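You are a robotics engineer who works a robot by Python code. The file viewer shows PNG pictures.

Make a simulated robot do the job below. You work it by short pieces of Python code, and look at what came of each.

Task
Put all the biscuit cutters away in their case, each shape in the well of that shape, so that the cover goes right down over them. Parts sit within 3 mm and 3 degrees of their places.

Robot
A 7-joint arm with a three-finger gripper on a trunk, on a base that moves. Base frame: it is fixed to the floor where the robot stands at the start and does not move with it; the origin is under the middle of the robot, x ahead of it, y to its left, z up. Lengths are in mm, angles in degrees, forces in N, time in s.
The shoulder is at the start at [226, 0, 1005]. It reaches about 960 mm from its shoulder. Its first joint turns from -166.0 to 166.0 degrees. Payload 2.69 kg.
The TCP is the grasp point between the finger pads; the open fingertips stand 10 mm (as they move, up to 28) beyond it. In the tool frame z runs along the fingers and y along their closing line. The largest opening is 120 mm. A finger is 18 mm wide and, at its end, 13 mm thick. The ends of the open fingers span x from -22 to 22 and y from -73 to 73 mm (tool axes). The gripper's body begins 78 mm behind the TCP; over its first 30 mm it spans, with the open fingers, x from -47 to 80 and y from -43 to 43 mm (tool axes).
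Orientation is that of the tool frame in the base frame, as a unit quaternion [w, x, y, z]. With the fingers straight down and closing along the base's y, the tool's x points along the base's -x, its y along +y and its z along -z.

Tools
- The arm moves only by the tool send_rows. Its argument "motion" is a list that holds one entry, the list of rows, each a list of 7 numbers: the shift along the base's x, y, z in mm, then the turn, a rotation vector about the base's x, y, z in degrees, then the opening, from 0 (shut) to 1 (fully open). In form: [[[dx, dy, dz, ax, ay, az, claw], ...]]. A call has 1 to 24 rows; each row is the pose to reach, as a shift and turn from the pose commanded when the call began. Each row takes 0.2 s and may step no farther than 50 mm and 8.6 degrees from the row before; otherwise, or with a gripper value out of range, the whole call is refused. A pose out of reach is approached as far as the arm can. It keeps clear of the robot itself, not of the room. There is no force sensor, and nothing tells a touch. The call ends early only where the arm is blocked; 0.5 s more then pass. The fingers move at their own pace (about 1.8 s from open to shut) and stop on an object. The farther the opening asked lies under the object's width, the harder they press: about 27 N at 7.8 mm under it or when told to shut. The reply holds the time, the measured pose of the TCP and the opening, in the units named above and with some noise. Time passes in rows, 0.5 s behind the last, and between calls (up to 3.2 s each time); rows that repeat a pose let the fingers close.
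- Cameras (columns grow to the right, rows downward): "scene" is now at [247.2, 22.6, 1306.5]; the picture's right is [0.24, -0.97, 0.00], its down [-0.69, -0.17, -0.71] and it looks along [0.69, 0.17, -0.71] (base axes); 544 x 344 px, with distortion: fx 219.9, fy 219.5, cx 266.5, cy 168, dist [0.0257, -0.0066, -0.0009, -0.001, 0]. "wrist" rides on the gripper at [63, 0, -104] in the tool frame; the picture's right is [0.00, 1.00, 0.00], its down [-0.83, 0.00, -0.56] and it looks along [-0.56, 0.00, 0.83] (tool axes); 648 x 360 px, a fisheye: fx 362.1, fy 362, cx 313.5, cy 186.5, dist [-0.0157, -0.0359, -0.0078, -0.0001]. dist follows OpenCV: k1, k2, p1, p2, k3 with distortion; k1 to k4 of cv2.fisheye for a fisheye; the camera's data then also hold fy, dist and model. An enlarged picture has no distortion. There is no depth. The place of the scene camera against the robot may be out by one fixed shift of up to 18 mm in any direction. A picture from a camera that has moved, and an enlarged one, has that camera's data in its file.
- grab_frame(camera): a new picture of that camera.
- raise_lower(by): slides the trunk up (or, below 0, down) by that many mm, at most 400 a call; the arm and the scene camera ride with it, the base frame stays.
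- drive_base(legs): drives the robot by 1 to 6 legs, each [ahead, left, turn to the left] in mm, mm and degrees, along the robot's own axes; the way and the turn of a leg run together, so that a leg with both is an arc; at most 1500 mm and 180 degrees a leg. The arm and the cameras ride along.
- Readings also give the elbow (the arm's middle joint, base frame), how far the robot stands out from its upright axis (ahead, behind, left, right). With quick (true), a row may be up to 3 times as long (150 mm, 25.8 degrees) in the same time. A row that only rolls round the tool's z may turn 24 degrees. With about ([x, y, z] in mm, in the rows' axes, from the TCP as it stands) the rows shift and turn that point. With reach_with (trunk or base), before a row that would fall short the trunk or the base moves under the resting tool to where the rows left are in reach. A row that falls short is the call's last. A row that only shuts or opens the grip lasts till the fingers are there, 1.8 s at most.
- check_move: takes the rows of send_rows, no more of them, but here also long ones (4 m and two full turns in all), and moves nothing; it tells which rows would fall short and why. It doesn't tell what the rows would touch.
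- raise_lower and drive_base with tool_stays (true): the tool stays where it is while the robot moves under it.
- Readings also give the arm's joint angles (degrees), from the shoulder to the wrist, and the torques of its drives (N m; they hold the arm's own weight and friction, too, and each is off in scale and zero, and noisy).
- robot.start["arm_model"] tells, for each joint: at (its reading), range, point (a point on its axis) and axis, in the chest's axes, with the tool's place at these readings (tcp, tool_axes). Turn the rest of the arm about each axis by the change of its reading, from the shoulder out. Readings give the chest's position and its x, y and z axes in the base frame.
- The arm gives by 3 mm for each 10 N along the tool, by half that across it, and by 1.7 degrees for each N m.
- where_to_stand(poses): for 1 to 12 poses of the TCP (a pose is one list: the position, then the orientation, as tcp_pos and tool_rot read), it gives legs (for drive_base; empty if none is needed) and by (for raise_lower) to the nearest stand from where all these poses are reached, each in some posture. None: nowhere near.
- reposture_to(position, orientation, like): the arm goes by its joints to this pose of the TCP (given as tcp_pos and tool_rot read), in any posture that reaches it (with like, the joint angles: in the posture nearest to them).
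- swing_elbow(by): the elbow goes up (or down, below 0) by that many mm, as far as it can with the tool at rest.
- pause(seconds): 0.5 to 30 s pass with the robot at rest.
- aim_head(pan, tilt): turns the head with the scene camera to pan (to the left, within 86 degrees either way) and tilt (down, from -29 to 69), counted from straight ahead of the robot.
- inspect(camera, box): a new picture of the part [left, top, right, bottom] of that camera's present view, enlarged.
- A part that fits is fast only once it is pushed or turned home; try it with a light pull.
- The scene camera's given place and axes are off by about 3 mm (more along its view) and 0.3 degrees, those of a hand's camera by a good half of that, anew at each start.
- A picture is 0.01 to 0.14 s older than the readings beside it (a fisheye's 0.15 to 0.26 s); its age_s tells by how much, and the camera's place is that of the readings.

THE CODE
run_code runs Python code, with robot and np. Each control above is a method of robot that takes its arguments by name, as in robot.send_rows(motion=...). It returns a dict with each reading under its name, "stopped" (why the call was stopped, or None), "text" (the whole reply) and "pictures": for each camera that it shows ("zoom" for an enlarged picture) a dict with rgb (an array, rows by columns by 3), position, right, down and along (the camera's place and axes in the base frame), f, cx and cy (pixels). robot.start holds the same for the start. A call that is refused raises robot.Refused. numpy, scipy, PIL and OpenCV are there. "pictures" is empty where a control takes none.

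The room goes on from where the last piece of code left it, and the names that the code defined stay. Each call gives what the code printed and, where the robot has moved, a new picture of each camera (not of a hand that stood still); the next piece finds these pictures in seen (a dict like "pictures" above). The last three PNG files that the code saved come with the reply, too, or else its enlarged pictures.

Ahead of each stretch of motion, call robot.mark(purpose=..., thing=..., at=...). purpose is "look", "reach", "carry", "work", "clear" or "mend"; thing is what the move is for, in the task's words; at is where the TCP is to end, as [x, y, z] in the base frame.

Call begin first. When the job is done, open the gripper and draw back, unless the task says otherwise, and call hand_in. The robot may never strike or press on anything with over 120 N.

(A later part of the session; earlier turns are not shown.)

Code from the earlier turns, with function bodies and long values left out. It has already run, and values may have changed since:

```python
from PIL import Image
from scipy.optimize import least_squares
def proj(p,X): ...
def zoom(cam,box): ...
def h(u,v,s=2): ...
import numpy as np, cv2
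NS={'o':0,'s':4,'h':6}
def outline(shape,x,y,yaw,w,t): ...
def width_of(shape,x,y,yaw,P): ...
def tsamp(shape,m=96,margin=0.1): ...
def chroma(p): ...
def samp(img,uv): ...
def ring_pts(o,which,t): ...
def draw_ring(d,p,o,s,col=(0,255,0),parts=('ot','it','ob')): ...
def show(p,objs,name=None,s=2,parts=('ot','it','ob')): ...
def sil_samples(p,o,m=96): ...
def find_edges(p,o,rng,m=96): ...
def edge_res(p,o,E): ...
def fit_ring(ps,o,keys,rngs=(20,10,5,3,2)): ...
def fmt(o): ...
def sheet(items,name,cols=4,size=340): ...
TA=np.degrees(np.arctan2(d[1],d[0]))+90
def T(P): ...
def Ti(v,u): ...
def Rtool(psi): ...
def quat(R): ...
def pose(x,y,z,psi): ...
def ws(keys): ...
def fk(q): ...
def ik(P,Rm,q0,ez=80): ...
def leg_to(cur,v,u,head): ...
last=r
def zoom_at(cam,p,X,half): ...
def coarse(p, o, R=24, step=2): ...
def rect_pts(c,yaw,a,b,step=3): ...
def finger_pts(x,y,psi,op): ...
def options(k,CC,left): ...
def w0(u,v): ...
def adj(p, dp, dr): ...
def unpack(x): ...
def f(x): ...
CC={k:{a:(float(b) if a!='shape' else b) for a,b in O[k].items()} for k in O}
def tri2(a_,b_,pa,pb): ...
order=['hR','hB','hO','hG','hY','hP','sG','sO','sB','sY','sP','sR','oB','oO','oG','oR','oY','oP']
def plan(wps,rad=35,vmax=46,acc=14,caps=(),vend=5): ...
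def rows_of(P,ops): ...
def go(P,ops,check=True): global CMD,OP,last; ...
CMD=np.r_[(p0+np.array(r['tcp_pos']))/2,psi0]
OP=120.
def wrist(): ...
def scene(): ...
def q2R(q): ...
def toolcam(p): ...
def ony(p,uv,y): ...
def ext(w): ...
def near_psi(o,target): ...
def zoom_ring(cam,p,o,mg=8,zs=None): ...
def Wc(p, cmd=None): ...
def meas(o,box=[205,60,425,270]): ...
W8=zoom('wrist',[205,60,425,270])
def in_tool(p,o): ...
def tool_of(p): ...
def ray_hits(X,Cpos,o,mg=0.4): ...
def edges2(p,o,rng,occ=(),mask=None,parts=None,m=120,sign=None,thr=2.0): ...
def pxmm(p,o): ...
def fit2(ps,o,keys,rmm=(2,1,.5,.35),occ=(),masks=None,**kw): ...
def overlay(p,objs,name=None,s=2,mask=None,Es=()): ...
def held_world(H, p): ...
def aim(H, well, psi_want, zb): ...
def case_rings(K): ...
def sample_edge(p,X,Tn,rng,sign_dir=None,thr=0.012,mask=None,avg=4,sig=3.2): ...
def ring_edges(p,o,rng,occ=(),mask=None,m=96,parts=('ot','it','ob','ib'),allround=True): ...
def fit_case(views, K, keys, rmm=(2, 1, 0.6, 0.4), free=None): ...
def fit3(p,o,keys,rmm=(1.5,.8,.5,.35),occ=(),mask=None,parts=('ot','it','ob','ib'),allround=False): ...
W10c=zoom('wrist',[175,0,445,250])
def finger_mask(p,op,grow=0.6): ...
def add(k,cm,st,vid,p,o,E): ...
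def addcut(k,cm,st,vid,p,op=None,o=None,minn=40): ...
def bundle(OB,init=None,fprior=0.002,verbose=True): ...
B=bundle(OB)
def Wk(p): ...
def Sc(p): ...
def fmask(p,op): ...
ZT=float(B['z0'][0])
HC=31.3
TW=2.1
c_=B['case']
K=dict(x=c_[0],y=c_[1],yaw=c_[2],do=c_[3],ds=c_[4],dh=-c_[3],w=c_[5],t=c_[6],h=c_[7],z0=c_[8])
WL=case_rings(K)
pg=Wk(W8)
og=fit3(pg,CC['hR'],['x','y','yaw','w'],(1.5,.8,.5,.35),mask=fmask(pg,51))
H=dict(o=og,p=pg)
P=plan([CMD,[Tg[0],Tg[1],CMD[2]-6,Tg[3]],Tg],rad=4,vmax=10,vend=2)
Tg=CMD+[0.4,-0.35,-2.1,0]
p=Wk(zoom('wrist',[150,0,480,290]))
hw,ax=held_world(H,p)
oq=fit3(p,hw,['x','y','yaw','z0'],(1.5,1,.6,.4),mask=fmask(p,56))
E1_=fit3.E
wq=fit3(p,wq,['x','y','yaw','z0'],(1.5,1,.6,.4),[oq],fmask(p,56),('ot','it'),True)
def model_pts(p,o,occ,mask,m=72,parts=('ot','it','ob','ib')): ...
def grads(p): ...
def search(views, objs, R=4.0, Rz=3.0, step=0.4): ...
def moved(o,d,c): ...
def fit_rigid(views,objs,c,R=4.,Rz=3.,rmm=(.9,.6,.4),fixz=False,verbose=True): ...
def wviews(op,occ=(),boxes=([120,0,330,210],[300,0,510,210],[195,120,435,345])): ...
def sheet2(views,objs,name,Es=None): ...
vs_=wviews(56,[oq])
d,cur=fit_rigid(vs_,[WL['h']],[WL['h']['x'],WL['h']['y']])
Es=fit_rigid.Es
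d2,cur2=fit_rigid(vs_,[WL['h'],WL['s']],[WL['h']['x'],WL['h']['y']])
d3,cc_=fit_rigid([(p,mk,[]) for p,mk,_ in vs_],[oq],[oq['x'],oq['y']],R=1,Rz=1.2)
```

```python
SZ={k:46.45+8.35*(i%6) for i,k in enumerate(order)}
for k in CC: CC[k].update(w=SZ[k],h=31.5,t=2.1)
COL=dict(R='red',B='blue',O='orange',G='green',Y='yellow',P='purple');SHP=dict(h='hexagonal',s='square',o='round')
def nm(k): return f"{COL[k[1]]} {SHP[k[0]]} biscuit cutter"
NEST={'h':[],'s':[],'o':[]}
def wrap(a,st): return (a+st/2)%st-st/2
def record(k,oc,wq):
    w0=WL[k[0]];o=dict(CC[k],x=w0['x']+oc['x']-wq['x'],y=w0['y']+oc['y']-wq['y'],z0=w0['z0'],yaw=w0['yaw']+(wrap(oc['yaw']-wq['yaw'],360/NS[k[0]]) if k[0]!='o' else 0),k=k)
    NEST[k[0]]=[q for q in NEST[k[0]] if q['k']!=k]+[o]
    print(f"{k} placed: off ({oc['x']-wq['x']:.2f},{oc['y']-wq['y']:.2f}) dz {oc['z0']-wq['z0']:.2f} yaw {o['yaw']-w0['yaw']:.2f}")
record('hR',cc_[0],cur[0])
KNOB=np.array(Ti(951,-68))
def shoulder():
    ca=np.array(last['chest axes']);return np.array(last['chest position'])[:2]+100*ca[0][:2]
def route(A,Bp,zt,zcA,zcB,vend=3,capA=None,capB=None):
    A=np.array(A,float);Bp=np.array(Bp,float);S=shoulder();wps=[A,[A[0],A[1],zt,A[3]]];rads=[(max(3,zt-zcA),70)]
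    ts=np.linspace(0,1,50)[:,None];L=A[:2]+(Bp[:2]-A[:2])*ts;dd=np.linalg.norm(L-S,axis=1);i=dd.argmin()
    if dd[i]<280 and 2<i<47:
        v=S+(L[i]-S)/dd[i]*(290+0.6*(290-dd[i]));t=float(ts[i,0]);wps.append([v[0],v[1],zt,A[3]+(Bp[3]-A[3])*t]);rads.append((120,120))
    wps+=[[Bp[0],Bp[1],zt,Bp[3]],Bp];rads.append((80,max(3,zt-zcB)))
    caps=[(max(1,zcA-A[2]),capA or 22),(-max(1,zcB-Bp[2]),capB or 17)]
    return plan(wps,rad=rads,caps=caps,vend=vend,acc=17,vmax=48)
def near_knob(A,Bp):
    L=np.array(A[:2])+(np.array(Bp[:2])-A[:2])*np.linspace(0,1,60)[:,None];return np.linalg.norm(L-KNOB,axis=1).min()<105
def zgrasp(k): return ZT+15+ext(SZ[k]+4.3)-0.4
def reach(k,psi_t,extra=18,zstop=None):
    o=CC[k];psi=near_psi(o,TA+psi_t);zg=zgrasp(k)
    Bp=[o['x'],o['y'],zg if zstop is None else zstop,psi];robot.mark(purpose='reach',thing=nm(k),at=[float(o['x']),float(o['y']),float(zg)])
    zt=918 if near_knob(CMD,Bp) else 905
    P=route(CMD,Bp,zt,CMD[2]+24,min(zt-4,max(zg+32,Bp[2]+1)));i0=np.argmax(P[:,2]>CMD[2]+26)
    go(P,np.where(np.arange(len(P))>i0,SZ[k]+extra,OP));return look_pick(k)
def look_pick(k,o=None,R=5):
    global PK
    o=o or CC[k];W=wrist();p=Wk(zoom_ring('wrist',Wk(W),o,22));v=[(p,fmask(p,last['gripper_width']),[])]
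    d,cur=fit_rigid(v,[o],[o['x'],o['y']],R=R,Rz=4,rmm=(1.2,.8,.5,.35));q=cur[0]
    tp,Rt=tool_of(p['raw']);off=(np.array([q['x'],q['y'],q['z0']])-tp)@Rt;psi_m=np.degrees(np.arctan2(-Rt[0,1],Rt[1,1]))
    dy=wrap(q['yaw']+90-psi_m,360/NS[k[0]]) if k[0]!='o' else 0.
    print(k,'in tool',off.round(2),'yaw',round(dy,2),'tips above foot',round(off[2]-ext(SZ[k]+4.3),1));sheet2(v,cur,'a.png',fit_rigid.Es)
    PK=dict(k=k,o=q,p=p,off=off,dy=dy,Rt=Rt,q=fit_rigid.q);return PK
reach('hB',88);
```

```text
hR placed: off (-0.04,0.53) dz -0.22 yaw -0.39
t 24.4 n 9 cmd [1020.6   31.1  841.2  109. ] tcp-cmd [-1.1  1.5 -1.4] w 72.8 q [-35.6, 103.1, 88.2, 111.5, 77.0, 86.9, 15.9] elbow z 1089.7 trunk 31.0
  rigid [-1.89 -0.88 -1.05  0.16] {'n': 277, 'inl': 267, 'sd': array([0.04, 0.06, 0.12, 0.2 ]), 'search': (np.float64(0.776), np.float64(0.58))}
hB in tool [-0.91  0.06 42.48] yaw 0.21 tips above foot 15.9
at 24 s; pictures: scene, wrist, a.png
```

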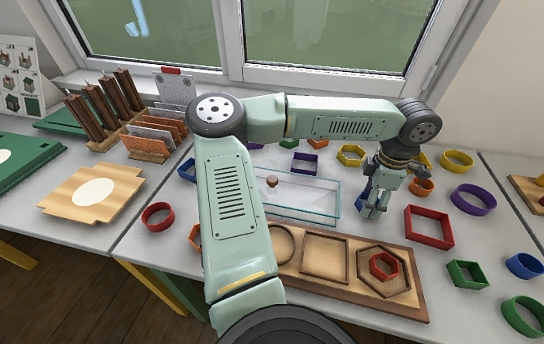

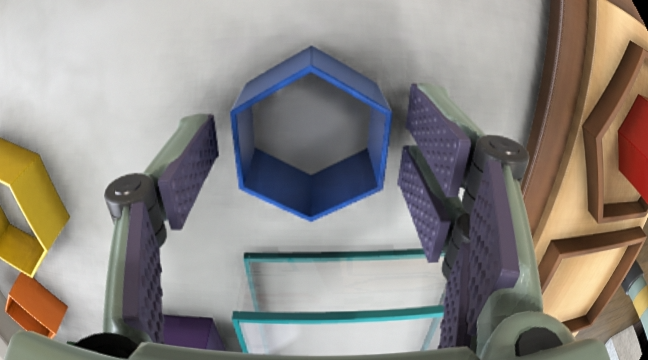

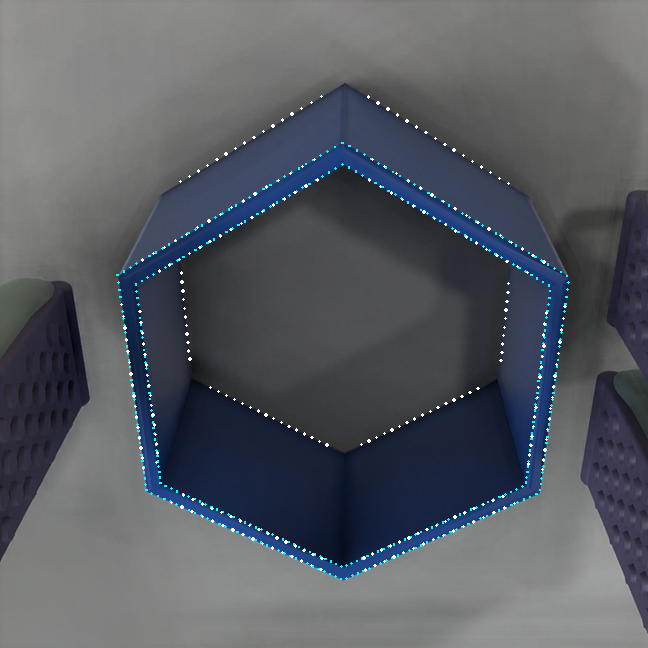

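```python
def grip(k):
    global H
    w=SZ[k];r=go([CMD]*3,[w+5.5,w+0.5,w-4],check=False);print('opening - width',round(r['gripper_width']-w,1))
    assert -2<r['gripper_width']-w<7
    pk=look_pick(k,PK['o'],R=3);H=dict(o=pk['o'],p=pk['p'],k=k);assert pk['q']['inl']>0.7*pk['q']['n'] and pk['q']['n']>100
def aim(H,well,psi_want,zb):
    tp,Rt=tool_of(H['p']['raw']);o=H['o'];off=(np.array([o['x'],o['y'],o['z0']])-tp)@Rt
    psi_g=np.degrees(np.arctan2(-Rt[0,1],Rt[1,1]));psi=psi_want
    if o['shape']!='o':
        st=360/NS[o['shape']];c=psi_g+well['yaw']-o['yaw']+st*np.arange(-8,9);psi=c[np.argmin(np.abs(c-psi_want))]
    return np.r_[np.array([well['x'],well['y'],zb])-Rtool(psi).apply(off),psi]
def carry(k,psi_t,lift=38):
    s=k[0];zb=WL[s]['z0']+(31.5+6 if NEST[s] else 12+8)
    A=aim(H,WL[s],TA+psi_t,zb);robot.mark(purpose='carry',thing=nm(k),at=[float(A[0]),float(A[1]),float(A[2]-zb+WL[s]['z0'])])
    hb=A[2]-zb;zt=hb+(888 if near_knob(CMD,A) else 872)
    P=route(CMD,A,zt,CMD[2]+lift,max(A[2]+2,min(zt-4,hb+862)),vend=2,capA=26,capB=9)
    go(np.r_[P,P[-1:]],OP);return look_place(k)
def held_now(p):
    # refit the held cutter in picture p as if taken from the grasp pose, to see any slip
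    q=dict(p,**{a:H['p'][a] for a in('position','right','down','along')});q['raw']=dict(p['raw'],**{a:H['p']['raw'][a] for a in('position','right','down','along')})
    d,cur=fit_rigid([(q,fmask(q,last['gripper_width']),[])],[H['o']],[H['o']['x'],H['o']['y']],R=0,rmm=(1.2,.8,.5,.35),verbose=False)
    return d,cur[0],fit_rigid.q
def statics(s):
    objs=[WL[s]]+[dict(WL[j],wt=.5) for j in WL if j!=s and abs('osh'.index(j)-'osh'.index(s))==1]
    return objs+[dict(o) for j in NEST for o in NEST[j] if abs('osh'.index(j)-'osh'.index(s))<=1]
def look_place(k,R=3.6):
    global PL
    s=k[0];W=Wk(wrist());hw,_=held_world(H,W);p=Wk(zoom_ring('wrist',W,hw,16));d,o,q=held_now(p)
    print('  slip',d.round(2),q['inl'],q['n']);hw,ax=held_world(dict(H,o=o),p)
    vs_=wviews(last['gripper_width'],[hw],BOX);objs=statics(s)
    dd,cur=fit_rigid(vs_,objs,[WL[s]['x'],WL[s]['y']],R=R);sheet2(vs_,cur,'b.png',fit_rigid.Es);wq=cur[0]
    tx=np.array([wq['x'],wq['y'],wq['yaw']])
    if NEST[s]:
        pv=[o_ for o_ in cur if o_.get('k')==NEST[s][-1]['k']][0];f_=0.3 if SZ[k]>85 else 0.45;tx=tx+f_*np.array([pv['x']-wq['x'],pv['y']-wq['y'],pv['yaw']-wq['yaw']])
    e=np.array([tx[0]-hw['x'],tx[1]-hw['y'],wq['z0']-hw['z0'],wrap(tx[2]-hw['yaw'],360/NS[s]) if s!='o' else 0.])
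    print('  to go',e.round(2),'tilt',np.degrees(ax[:2]).round(2))
    PL=dict(e=e,hw=hw,wq=wq,slip=d,q=fit_rigid.q,hq=q);return PL
BOX=([100,0,330,230],[296,0,526,230],[185,95,440,345])
grip('hB');carry('hB',60);
```

```text
t 25.8 n 3 cmd [1020.6   31.1  841.2  109. ] tcp-cmd [-1.2  1.5 -1.2] w 61.0 q [-35.6, 103.2, 88.2, 111.5, 77.0, 86.9, 15.9] elbow z 1089.7 trunk 31.0
opening - width 6.2
  rigid [-0.84  0.13  2.46 -0.18] {'n': 236, 'inl': 225, 'sd': array([0.04, 0.06, 0.13, 0.21]), 'search': (np.float64(0.74), np.float64(0.542))}
hB in tool [-1.29  0.8  40.22] yaw 0.02 tips above foot 13.7
t 27.9 n 9 cmd [856.  -42.8 901.   80.4] tcp-cmd [ 2.   0.6 -0.4] w 61.0 q [-37.6, 106.6, 70.8, 136.8, 65.1, 90.3, 17.9] elbow z 1119.6 trunk 31.0
  slip [-0.02  0.07 -0.14 -0.18] 227 235
  rigid [ 0.43  0.3  -1.08 -0.09] {'n': 471, 'inl': 429, 'sd': array([0.04, 0.07, 0.15, 0.07]), 'search': (np.float64(0.762), np.float64(0.645))}
  to go [ -0.8    0.9  -38.73  -0.22] tilt [-0.25  0.1 ]
at 28 s; pictures: scene, wrist, a.png, b.png
```

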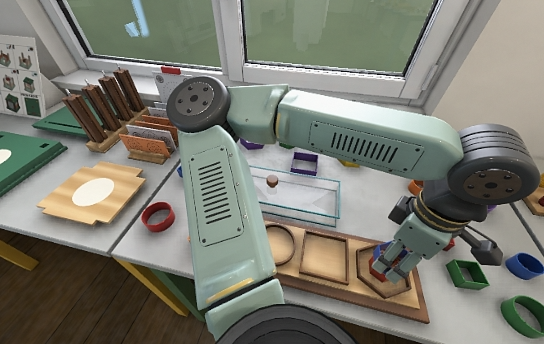

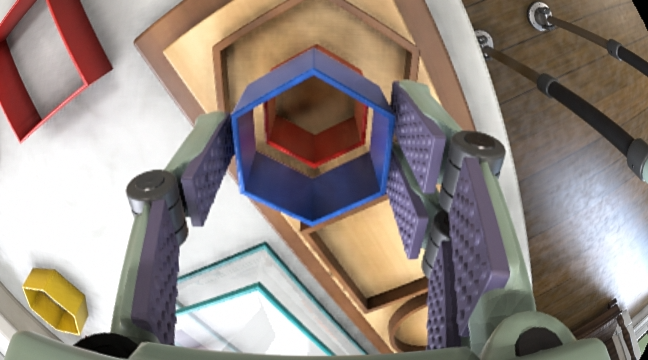

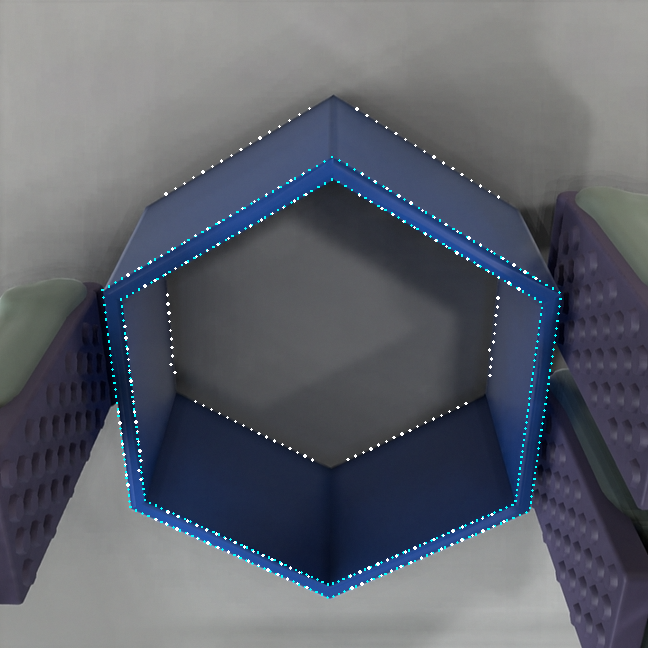

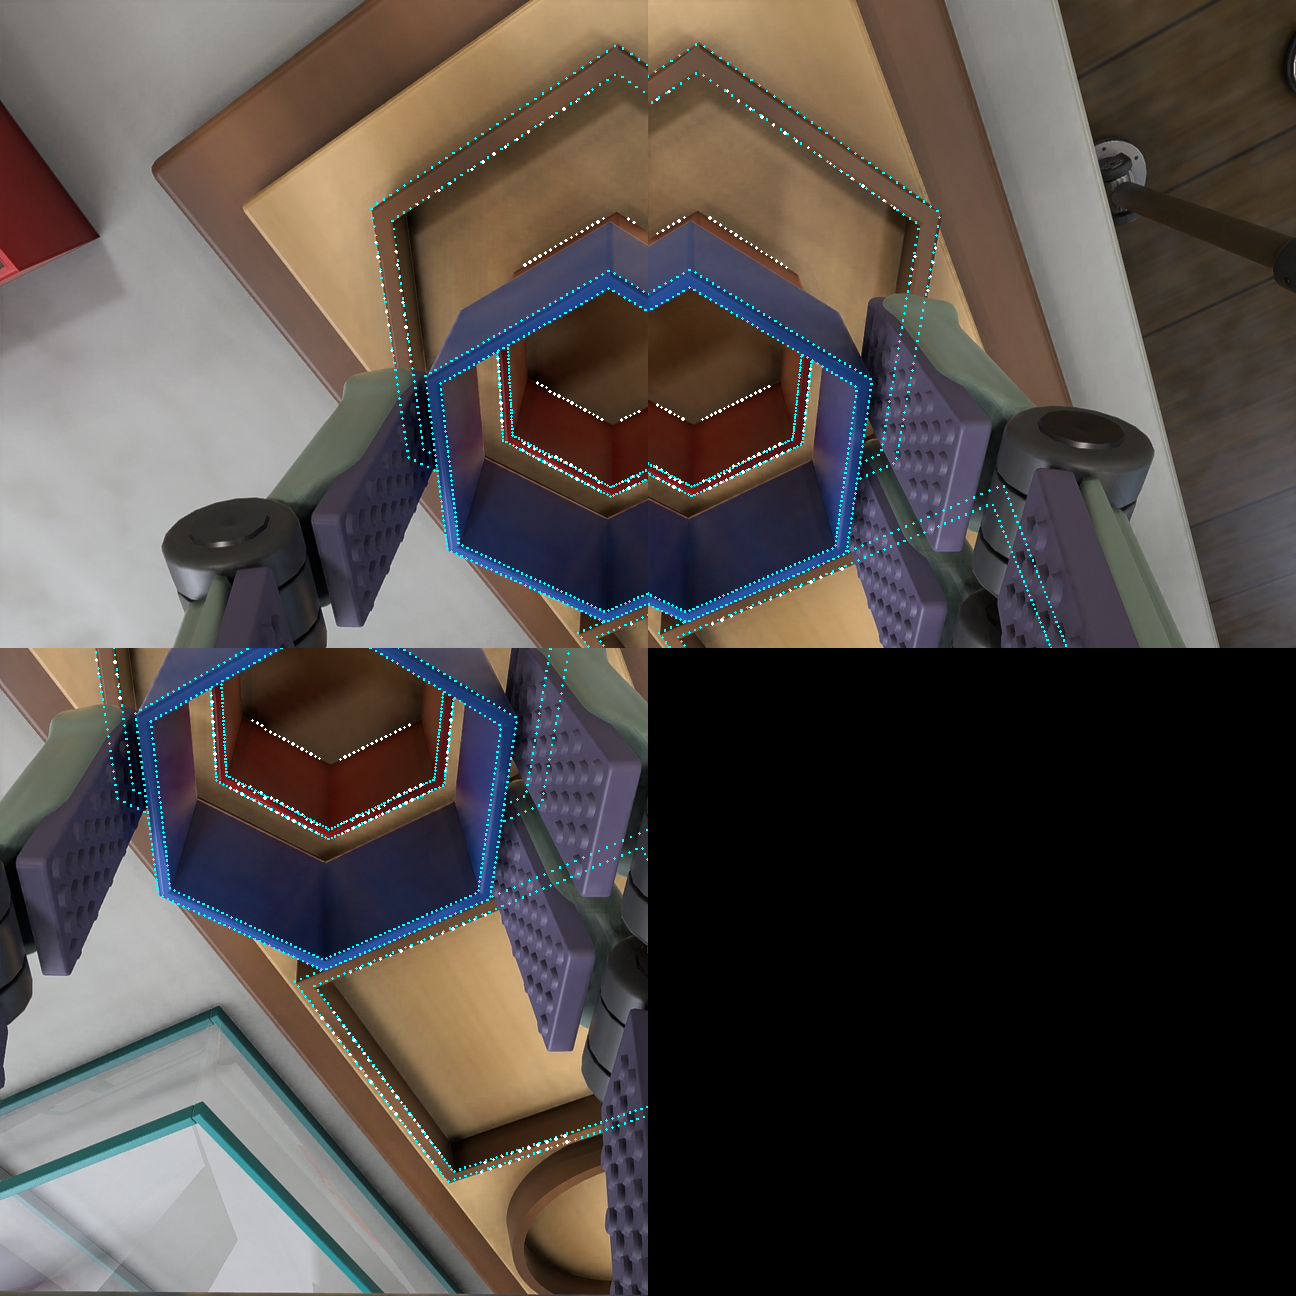

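```python
def enter(k,zleft):
    e=PL['e'];Tg=CMD+[e[0],e[1],e[2]+zleft,e[3]];dz=CMD[2]-Tg[2]
    P=np.array([[Tg[0],Tg[1],CMD[2]-min(2.5,dz*.3),Tg[3]]]);P=np.r_[P,plan([P[0],Tg],vmax=9,vend=2)]
    go(np.r_[P,P[-1:]],OP);return look_place(k)
enter('hB',26);
```

```text
t 28.8 n 4 cmd [855.2 -41.8 888.3  80.2] tcp-cmd [ 0.  -0.2 -0.8] w 61.0 q [-37.6, 105.8, 72.7, 137.9, 66.9, 89.3, 17.9] elbow z 1116.5 trunk 31.0
  slip [-0.01  0.06 -0.05 -0.15] 231 235
  rigid [-0.16  0.06 -2.84 -0.05] {'n': 453, 'inl': 398, 'sd': array([0.07, 0.09, 0.16, 0.07]), 'search': (np.float64(0.757), np.float64(0.674))}
  to go [  0.08   0.26 -28.33   0.28] tilt [-0.21  0.14]
at 29 s; pictures: scene, wrist, b.png
```

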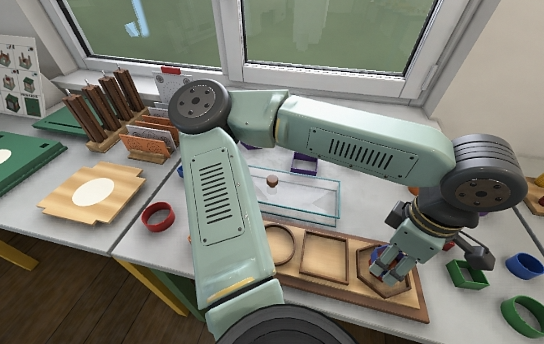

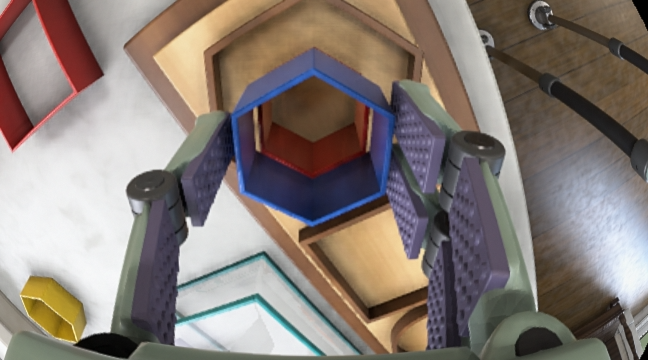

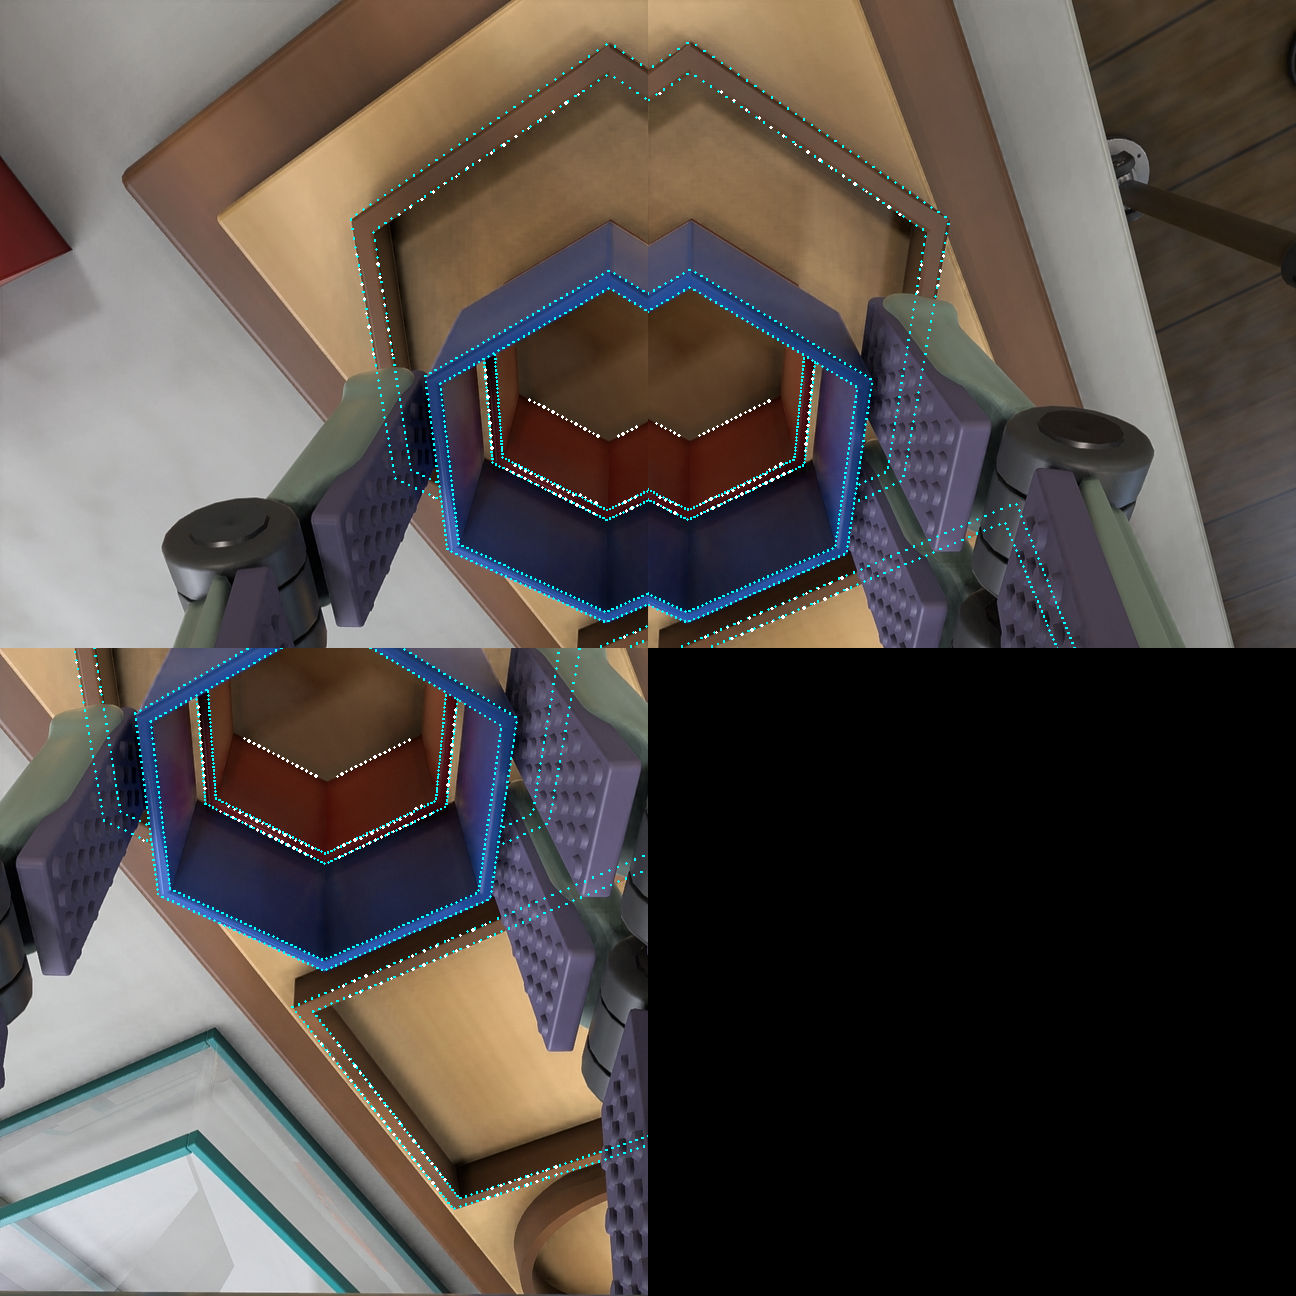

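```python
def zcontact(k):
    tp,Rt=tool_of(H['p']['raw']);o=H['o'];return WL[k[0]]['z0']+((np.array([o['x'],o['y'],o['z0']])-tp)@Rt)[2]
def lower(k,f=1.0):
    e=PL['e'];Tg=CMD+[e[0]*f,e[1]*f,0,e[3]*f];Tg[2]=zcontact(k)-0.1;inside=-e[2]<31
    if inside: P=plan([CMD,Tg],vmax=11,vend=2)
    else:
        P=np.array([[Tg[0],Tg[1],CMD[2]-2.5,Tg[3]]]);P=np.r_[P,plan([P[0],Tg],vmax=11,vend=2,caps=[(7,6)])]
    r=go(P,OP);return r['tcp_pos'][2]-CMD[2]
def release(k):
    global RL
    robot.mark(purpose='clear',thing=nm(k),at=[float(CMD[0]),float(CMD[1]),905.])
    r=go([CMD],min(120,last['gripper_width']+6),check=False);return look_nest(k)
def look_nest(k):
    global RL
    s=k[0];W=Wk(wrist());hw,_=held_world(H,W);vs_=wviews(last['gripper_width'],[hw],BOX);objs=statics(s);objs=[o for o in objs if o.get('k')!=k]
    dd,cur=fit_rigid(vs_,objs,[WL[s]['x'],WL[s]['y']],R=3.6);wq=cur[0];Es=fit_rigid.Es;q1=fit_rigid.q
    v2=[(p,mk,cur) for p,mk,_ in vs_];d2,c2=fit_rigid(v2,[hw],[hw['x'],hw['y']],R=1.6,Rz=1.8);Es=Es+fit_rigid.Es
    sheet2([(p,mk,[]) for p,mk,_ in vs_],cur+c2,'b.png',Es);record(k,c2[0],wq);RL=dict(dz=c2[0]['z0']-wq['z0'],off=np.hypot(c2[0]['x']-wq['x'],c2[0]['y']-wq['y']),q=q1);return RL
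dz=lower('hB',0.7);assert dz<3
release('hB');
```

```text
t 29.9 n 3 cmd [855.2 -41.7 863.4  80.4] tcp-cmd [0.3 0.7 0.8] w 61.0 q [-37.3, 104.6, 76.6, 139.3, 70.7, 87.4, 17.2] elbow z 1104.8 trunk 31.0
t 30.4 n 1 cmd [855.2 -41.7 863.4  80.4] tcp-cmd [0.2 0.8 0.7] w 66.7 q [-37.4, 104.7, 76.7, 139.3, 70.7, 87.3, 16.7] elbow z 1104.8 trunk 31.0
  rigid [ 0.22  0.32  0.94 -0.12] {'n': 778, 'inl': 771, 'sd': array([0.03, 0.05, 0.08, 0.07]), 'search': (np.float64(0.774), np.float64(0.681))}
  rigid [-0. -0. -0.  0.] {'n': 379, 'inl': 358, 'sd': array([0.29, 0.13, 0.15, 0.28]), 'search': (np.float64(0.826), np.float64(0.697))}
hB placed: off (-0.21,-0.19) dz 0.20 yaw 0.22
at 30 s; pictures: scene, wrist, b.png
```

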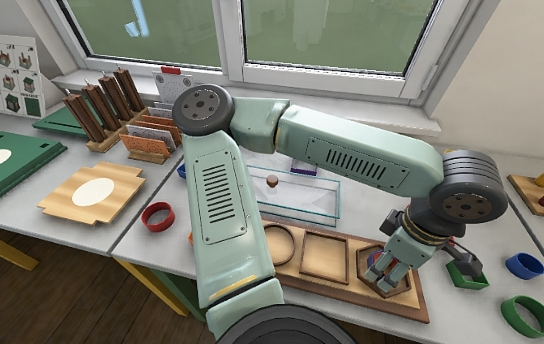

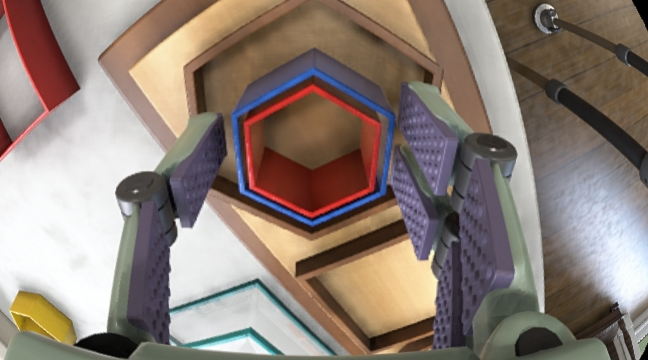

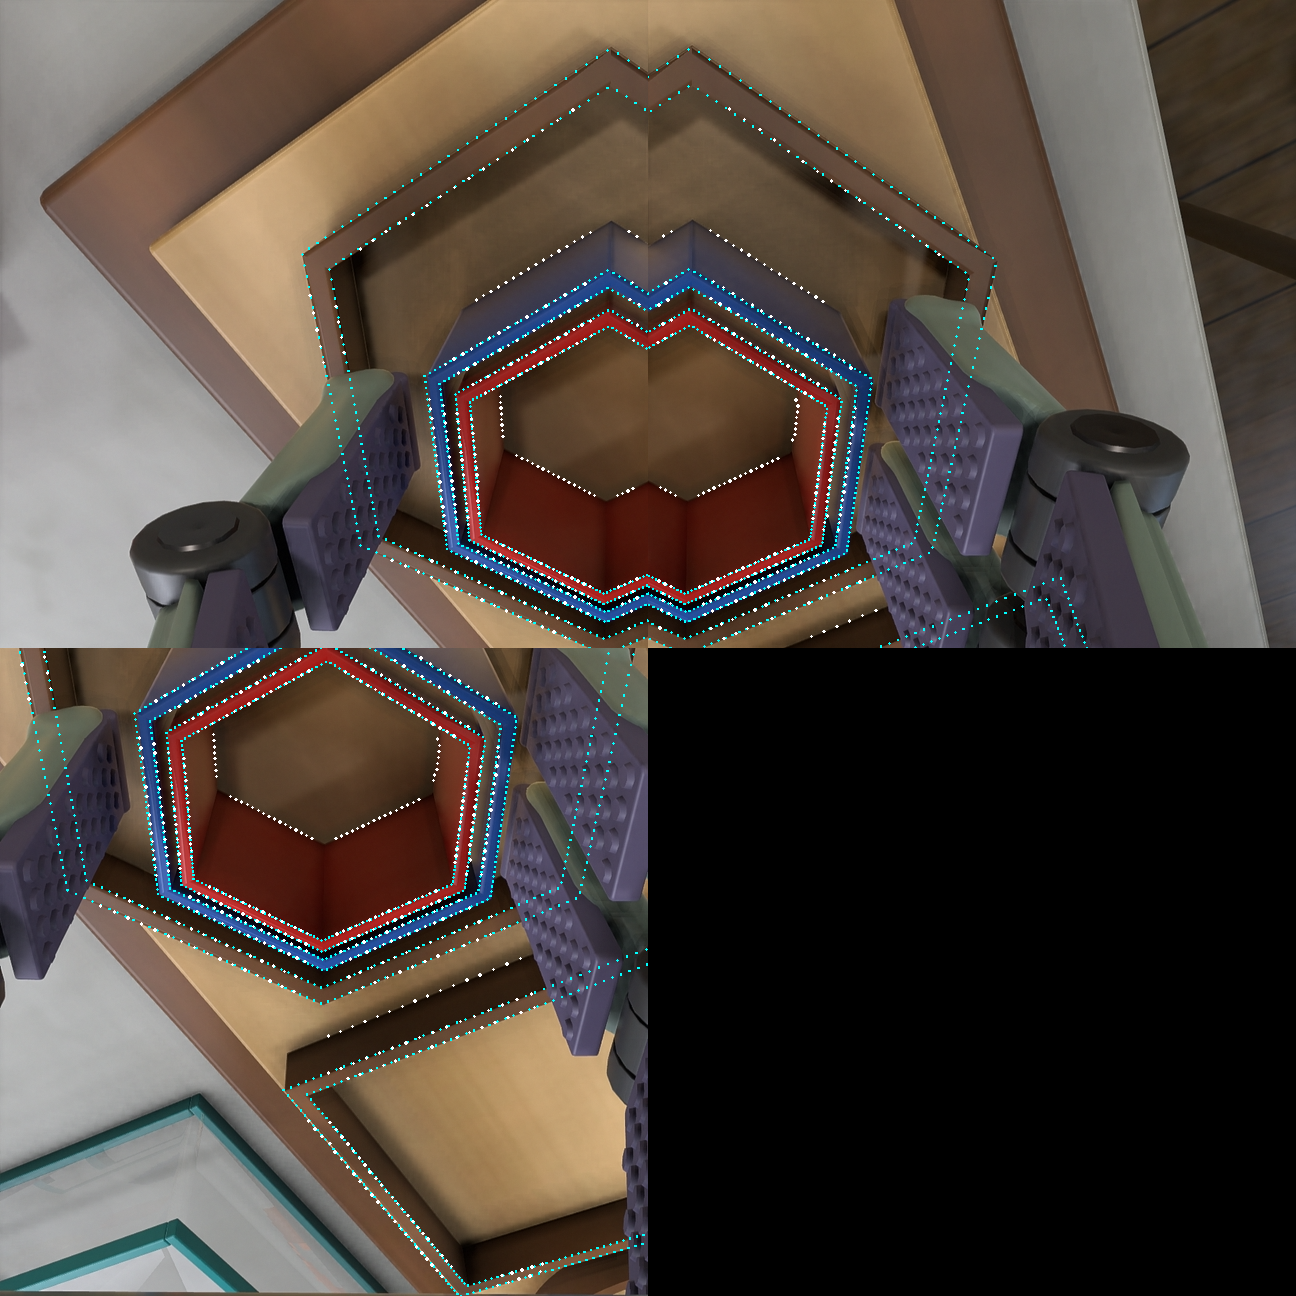

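```python
from scipy.optimize import least_squares as _ls
def least_squares(f,x0,**kw):
    x0=np.array(x0,float)
    if 'bounds' in kw: return _ls(f,x0,**kw)
    s=_ls(lambda y:f(x0+y-1),np.ones(len(x0)),**kw);s.x=x0+s.x-1;return s
look_nest('hB')
def soft(P):
    # finish a downward move with two small steps, so that the lagging picture shows the final pose
    E=P[-1].copy();P=P.copy();P[-1,2]+=3.0;return np.r_[P,[E+[0,0,.6,0]],[E]]
def reach(k,psi_t,zstop=None,extra=13):
    o=CC[k];psi=near_psi(o,TA+psi_t);zg=zgrasp(k)+0.8;ze=zg if zstop is None else zstop
    Bp=np.array([o['x'],o['y'],ze+3,psi]);robot.mark(purpose='reach',thing=nm(k),at=[float(o['x']),float(o['y']),float(zg)])
    zt=918 if near_knob(CMD,Bp) else 905
    P=route(CMD,Bp,zt,CMD[2]+24,min(zt-4,max(zg+32,Bp[2]+1)),vend=5);P[-1,2]-=3;P=soft(P);i0=np.argmax(P[:,2]>CMD[2]+26)
    go(P,np.where(np.arange(len(P))>i0,min(120,SZ[k]*1.11+extra),OP));return look_pick(k)
def carry(k,psi_t,lift=38):
    s=k[0];zb=WL[s]['z0']+(31.5+6 if NEST[s] else 12+8)
    A=aim(H,WL[s],TA+psi_t,zb);robot.mark(purpose='carry',thing=nm(k),at=[float(A[0]),float(A[1]),float(A[2]-zb+WL[s]['z0'])])
    hb=A[2]-zb;zt=hb+(888 if near_knob(CMD,A) else 874)
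    P=route(CMD,A+[0,0,3,0],zt,CMD[2]+lift,max(A[2]+4,min(zt-4,hb+864)),vend=5,capA=26,capB=9);P[-1,2]-=3
    go(soft(P),OP);return look_place(k)
def grip(k):
    global H
    w=SZ[k];r=go([CMD]*2,[w*1.11+1,w-2.5],check=False);print('opening - width',round(r['gripper_width']-w,1))
    assert -2<r['gripper_width']-w<12
    pk=look_pick(k,PK['o'],R=4);H=dict(o=pk['o'],p=pk['p'],k=k);assert pk['q']['inl']>0.7*pk['q']['n'] and pk['q']['n']>100
def centred(tol=2.5): return abs(PK['off'][0])<tol+1 and abs(PK['off'][1])<tol and abs(PK['dy'])<2.5 and PK['q']['inl']>0.75*PK['q']['n'] and 12.8<PK['off'][2]-ext(SZ[PK['k']]*1.11)<18.5
reach('hO',64)
if centred():
    grip('hO');carry('hO',60)
```

```text
rigid [ 0.22  0.32  0.93 -0.12] {'n': 778, 'inl': 773, 'sd': array([0.03, 0.05, 0.08, 0.07]), 'search': (np.float64(0.775), np.float64(0.682))}
  rigid [-0.2  -0.05 -0.04 -0.17] {'n': 379, 'inl': 379, 'sd': array([0.03, 0.05, 0.08, 0.15]), 'search': (np.float64(0.827), np.float64(0.699))}
hB placed: off (-0.41,-0.24) dz 0.17 yaw 0.06
t 33.9 n 16 cmd [700.7 328.1 840.8  85. ] tcp-cmd [0.4 0.3 0.7] w 82.9 q [-112.9, 95.5, 78.3, 136.7, 77.9, 94.1, 91.0] elbow z 1042.8 trunk 31.0
  rigid [ 0.08 -0.66  0.2  -0.16] {'n': 280, 'inl': 271, 'sd': array([0.03, 0.04, 0.1 , 0.16]), 'search': (np.float64(0.789), np.float64(0.584))}
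hO in tool [ 0.39  0.24 41.66] yaw 0.15 tips above foot 16.3
t 35.3 n 2 cmd [700.7 328.1 840.8  85. ] tcp-cmd [0.4 0.3 0.9] w 70.3 q [-112.9, 95.5, 78.3, 136.7, 77.9, 94.2, 91.0] elbow z 1042.8 trunk 31.0
opening - width 7.1
  rigid [-0.39  0.55  0.4   0.19] {'n': 240, 'inl': 237, 'sd': array([0.04, 0.05, 0.11, 0.17]), 'search': (np.float64(0.787), np.float64(0.585))}
hO in tool [-0.13  0.76 41.47] yaw 0.35 tips above foot 16.1
t 38.6 n 15 cmd [856.1 -41.6 902.3  80.1] tcp-cmd [-0.7 -0.9  0.3] w 70.3 q [-38.5, 108.6, 71.0, 136.7, 63.8, 88.9, 19.6] elbow z 1130.8 trunk 31.0
  slip [ 0.    0.02 -0.04 -0.  ] 239 240
  rigid [ 0.76  0.32 -0.77 -0.09] {'n': 666, 'inl': 600, 'sd': array([0.04, 0.06, 0.12, 0.06]), 'search': (np.float64(0.802), np.float64(0.749))}
  to go [ -0.07   0.74 -38.66   0.14] tilt [-0.43  0.28]
at 39 s; pictures: scene, wrist, a.png, b.png
```

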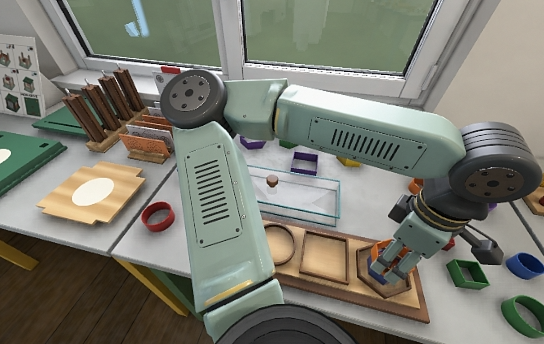

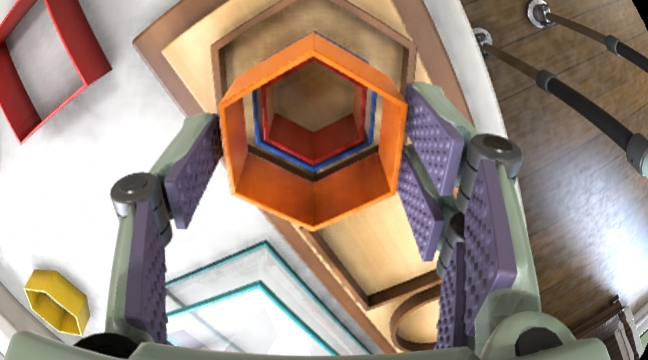

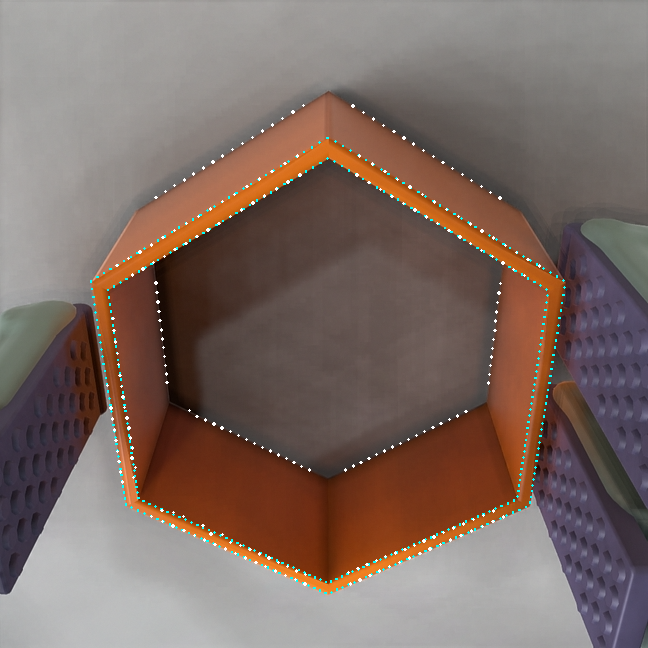

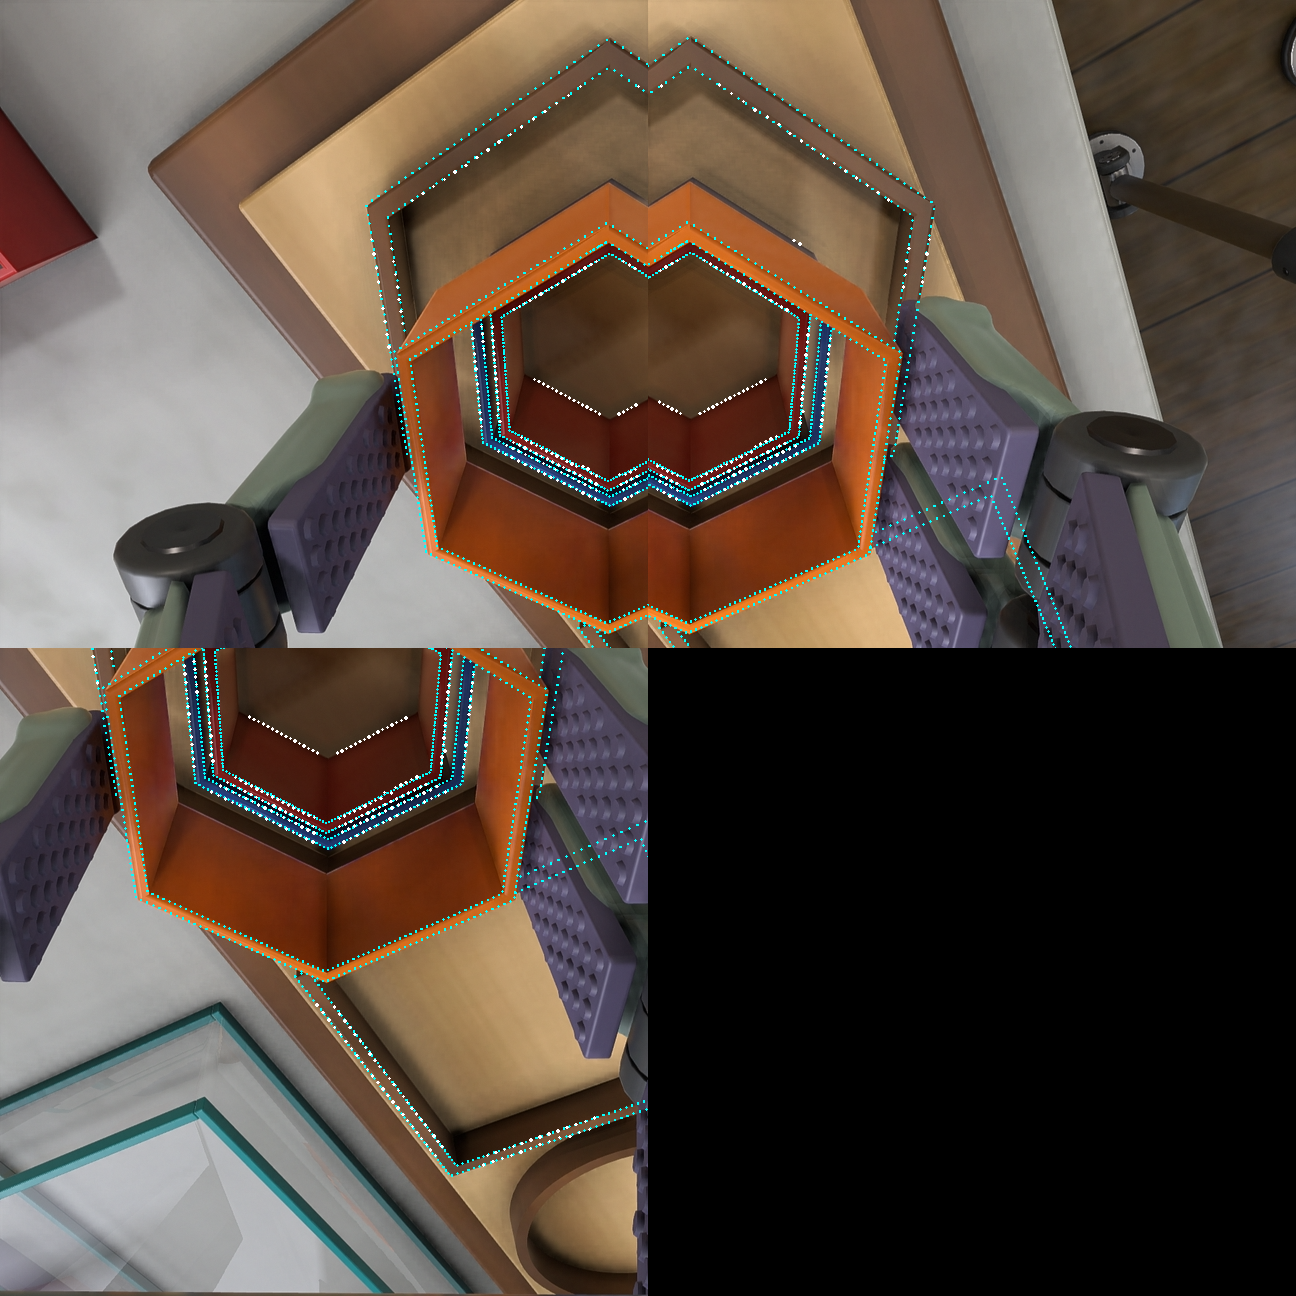

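```python
def ok_place(tol=1.6): return np.hypot(*PL['e'][:2])<tol and abs(PL['e'][3])<1.5 and PL['q']['inl']>0.75*PL['q']['n'] and PL['q']['n']>120 and np.abs(PL['slip']).max()<0.8
def seated(): return abs(RL['dz'])<1.0 and RL['off']<1.5
assert ok_place()
dz=lower('hO');assert dz<2.6
release('hO');Image.open('b.png').save('c.png');assert seated()
reach('hG',73,extra=17)
if centred():
    grip('hG');carry('hG',60)
```

```text
t 40.3 n 6 cmd [856.1 -40.9 864.7  80.2] tcp-cmd [0.3 1.3 0.5] w 70.3 q [-38.1, 106.8, 76.9, 139.0, 69.4, 85.7, 18.6] elbow z 1115.8 trunk 31.0
t 40.8 n 1 cmd [856.1 -40.9 864.7  80.2] tcp-cmd [0.3 1.4 0.3] w 76.2 q [-38.1, 106.8, 77.0, 139.1, 69.4, 85.7, 18.1] elbow z 1115.5 trunk 31.0
  rigid [-0.18  0.6   1.1  -0.13] {'n': 1085, 'inl': 1064, 'sd': array([0.02, 0.04, 0.06, 0.07]), 'search': (np.float64(0.795), np.float64(0.71))}
  rigid [-0.16  0.18 -0.02 -0.12] {'n': 383, 'inl': 380, 'sd': array([0.03, 0.05, 0.07, 0.13]), 'search': (np.float64(0.807), np.float64(0.709))}
hO placed: off (-0.04,0.60) dz 0.21 yaw 0.24
t 44.5 n 18 cmd [1150.8  354.7  839.3   94.3] tcp-cmd [1.1 1.3 0.2] w 96.2 q [-35.0, 96.2, 89.0, 53.9, 85.7, 94.5, 87.2] elbow z 1044.1 trunk 31.0
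  rigid [ 0.17  0.96 -1.33 -0.33] {'n': 220, 'inl': 219, 'sd': array([0.04, 0.06, 0.1 , 0.18]), 'search': (np.float64(0.752), np.float64(0.643))}
hG in tool [-0.57  1.21 40.48] yaw -0.14 tips above foot 16.6
t 45.9 n 2 cmd [1150.8  354.7  839.3   94.3] tcp-cmd [0.9 0.8 0.4] w 80.0 q [-35.1, 96.2, 89.0, 54.2, 85.7, 94.5, 87.1] elbow z 1044.3 trunk 31.0
opening - width 8.5
  rigid [ 0.03 -0.45  1.86 -0.13] {'n': 181, 'inl': 180, 'sd': array([0.05, 0.07, 0.11, 0.2 ]), 'search': (np.float64(0.768), np.float64(0.648))}
hG in tool [-0.6   0.88 38.83] yaw -0.28 tips above foot 15.0
t 49.7 n 17 cmd [856.2 -42.1 899.6  80.7] tcp-cmd [-0.1  0.9  2. ] w 80.0 q [-38.4, 108.7, 71.7, 136.6, 64.1, 88.5, 18.9] elbow z 1131.2 trunk 31.0
  slip [ 0.02  0.    0.07 -0.11] 178 180
  rigid [ 0.32  0.6   1.27 -0.07] {'n': 1081, 'inl': 1072, 'sd': array([0.03, 0.06, 0.1 , 0.07]), 'search': (np.float64(0.802), np.float64(0.729))}
  to go [ -0.41   0.59 -38.27   0.16] tilt [0.06 0.01]
at 50 s; pictures: scene, wrist, c.png, a.png, b.png
```

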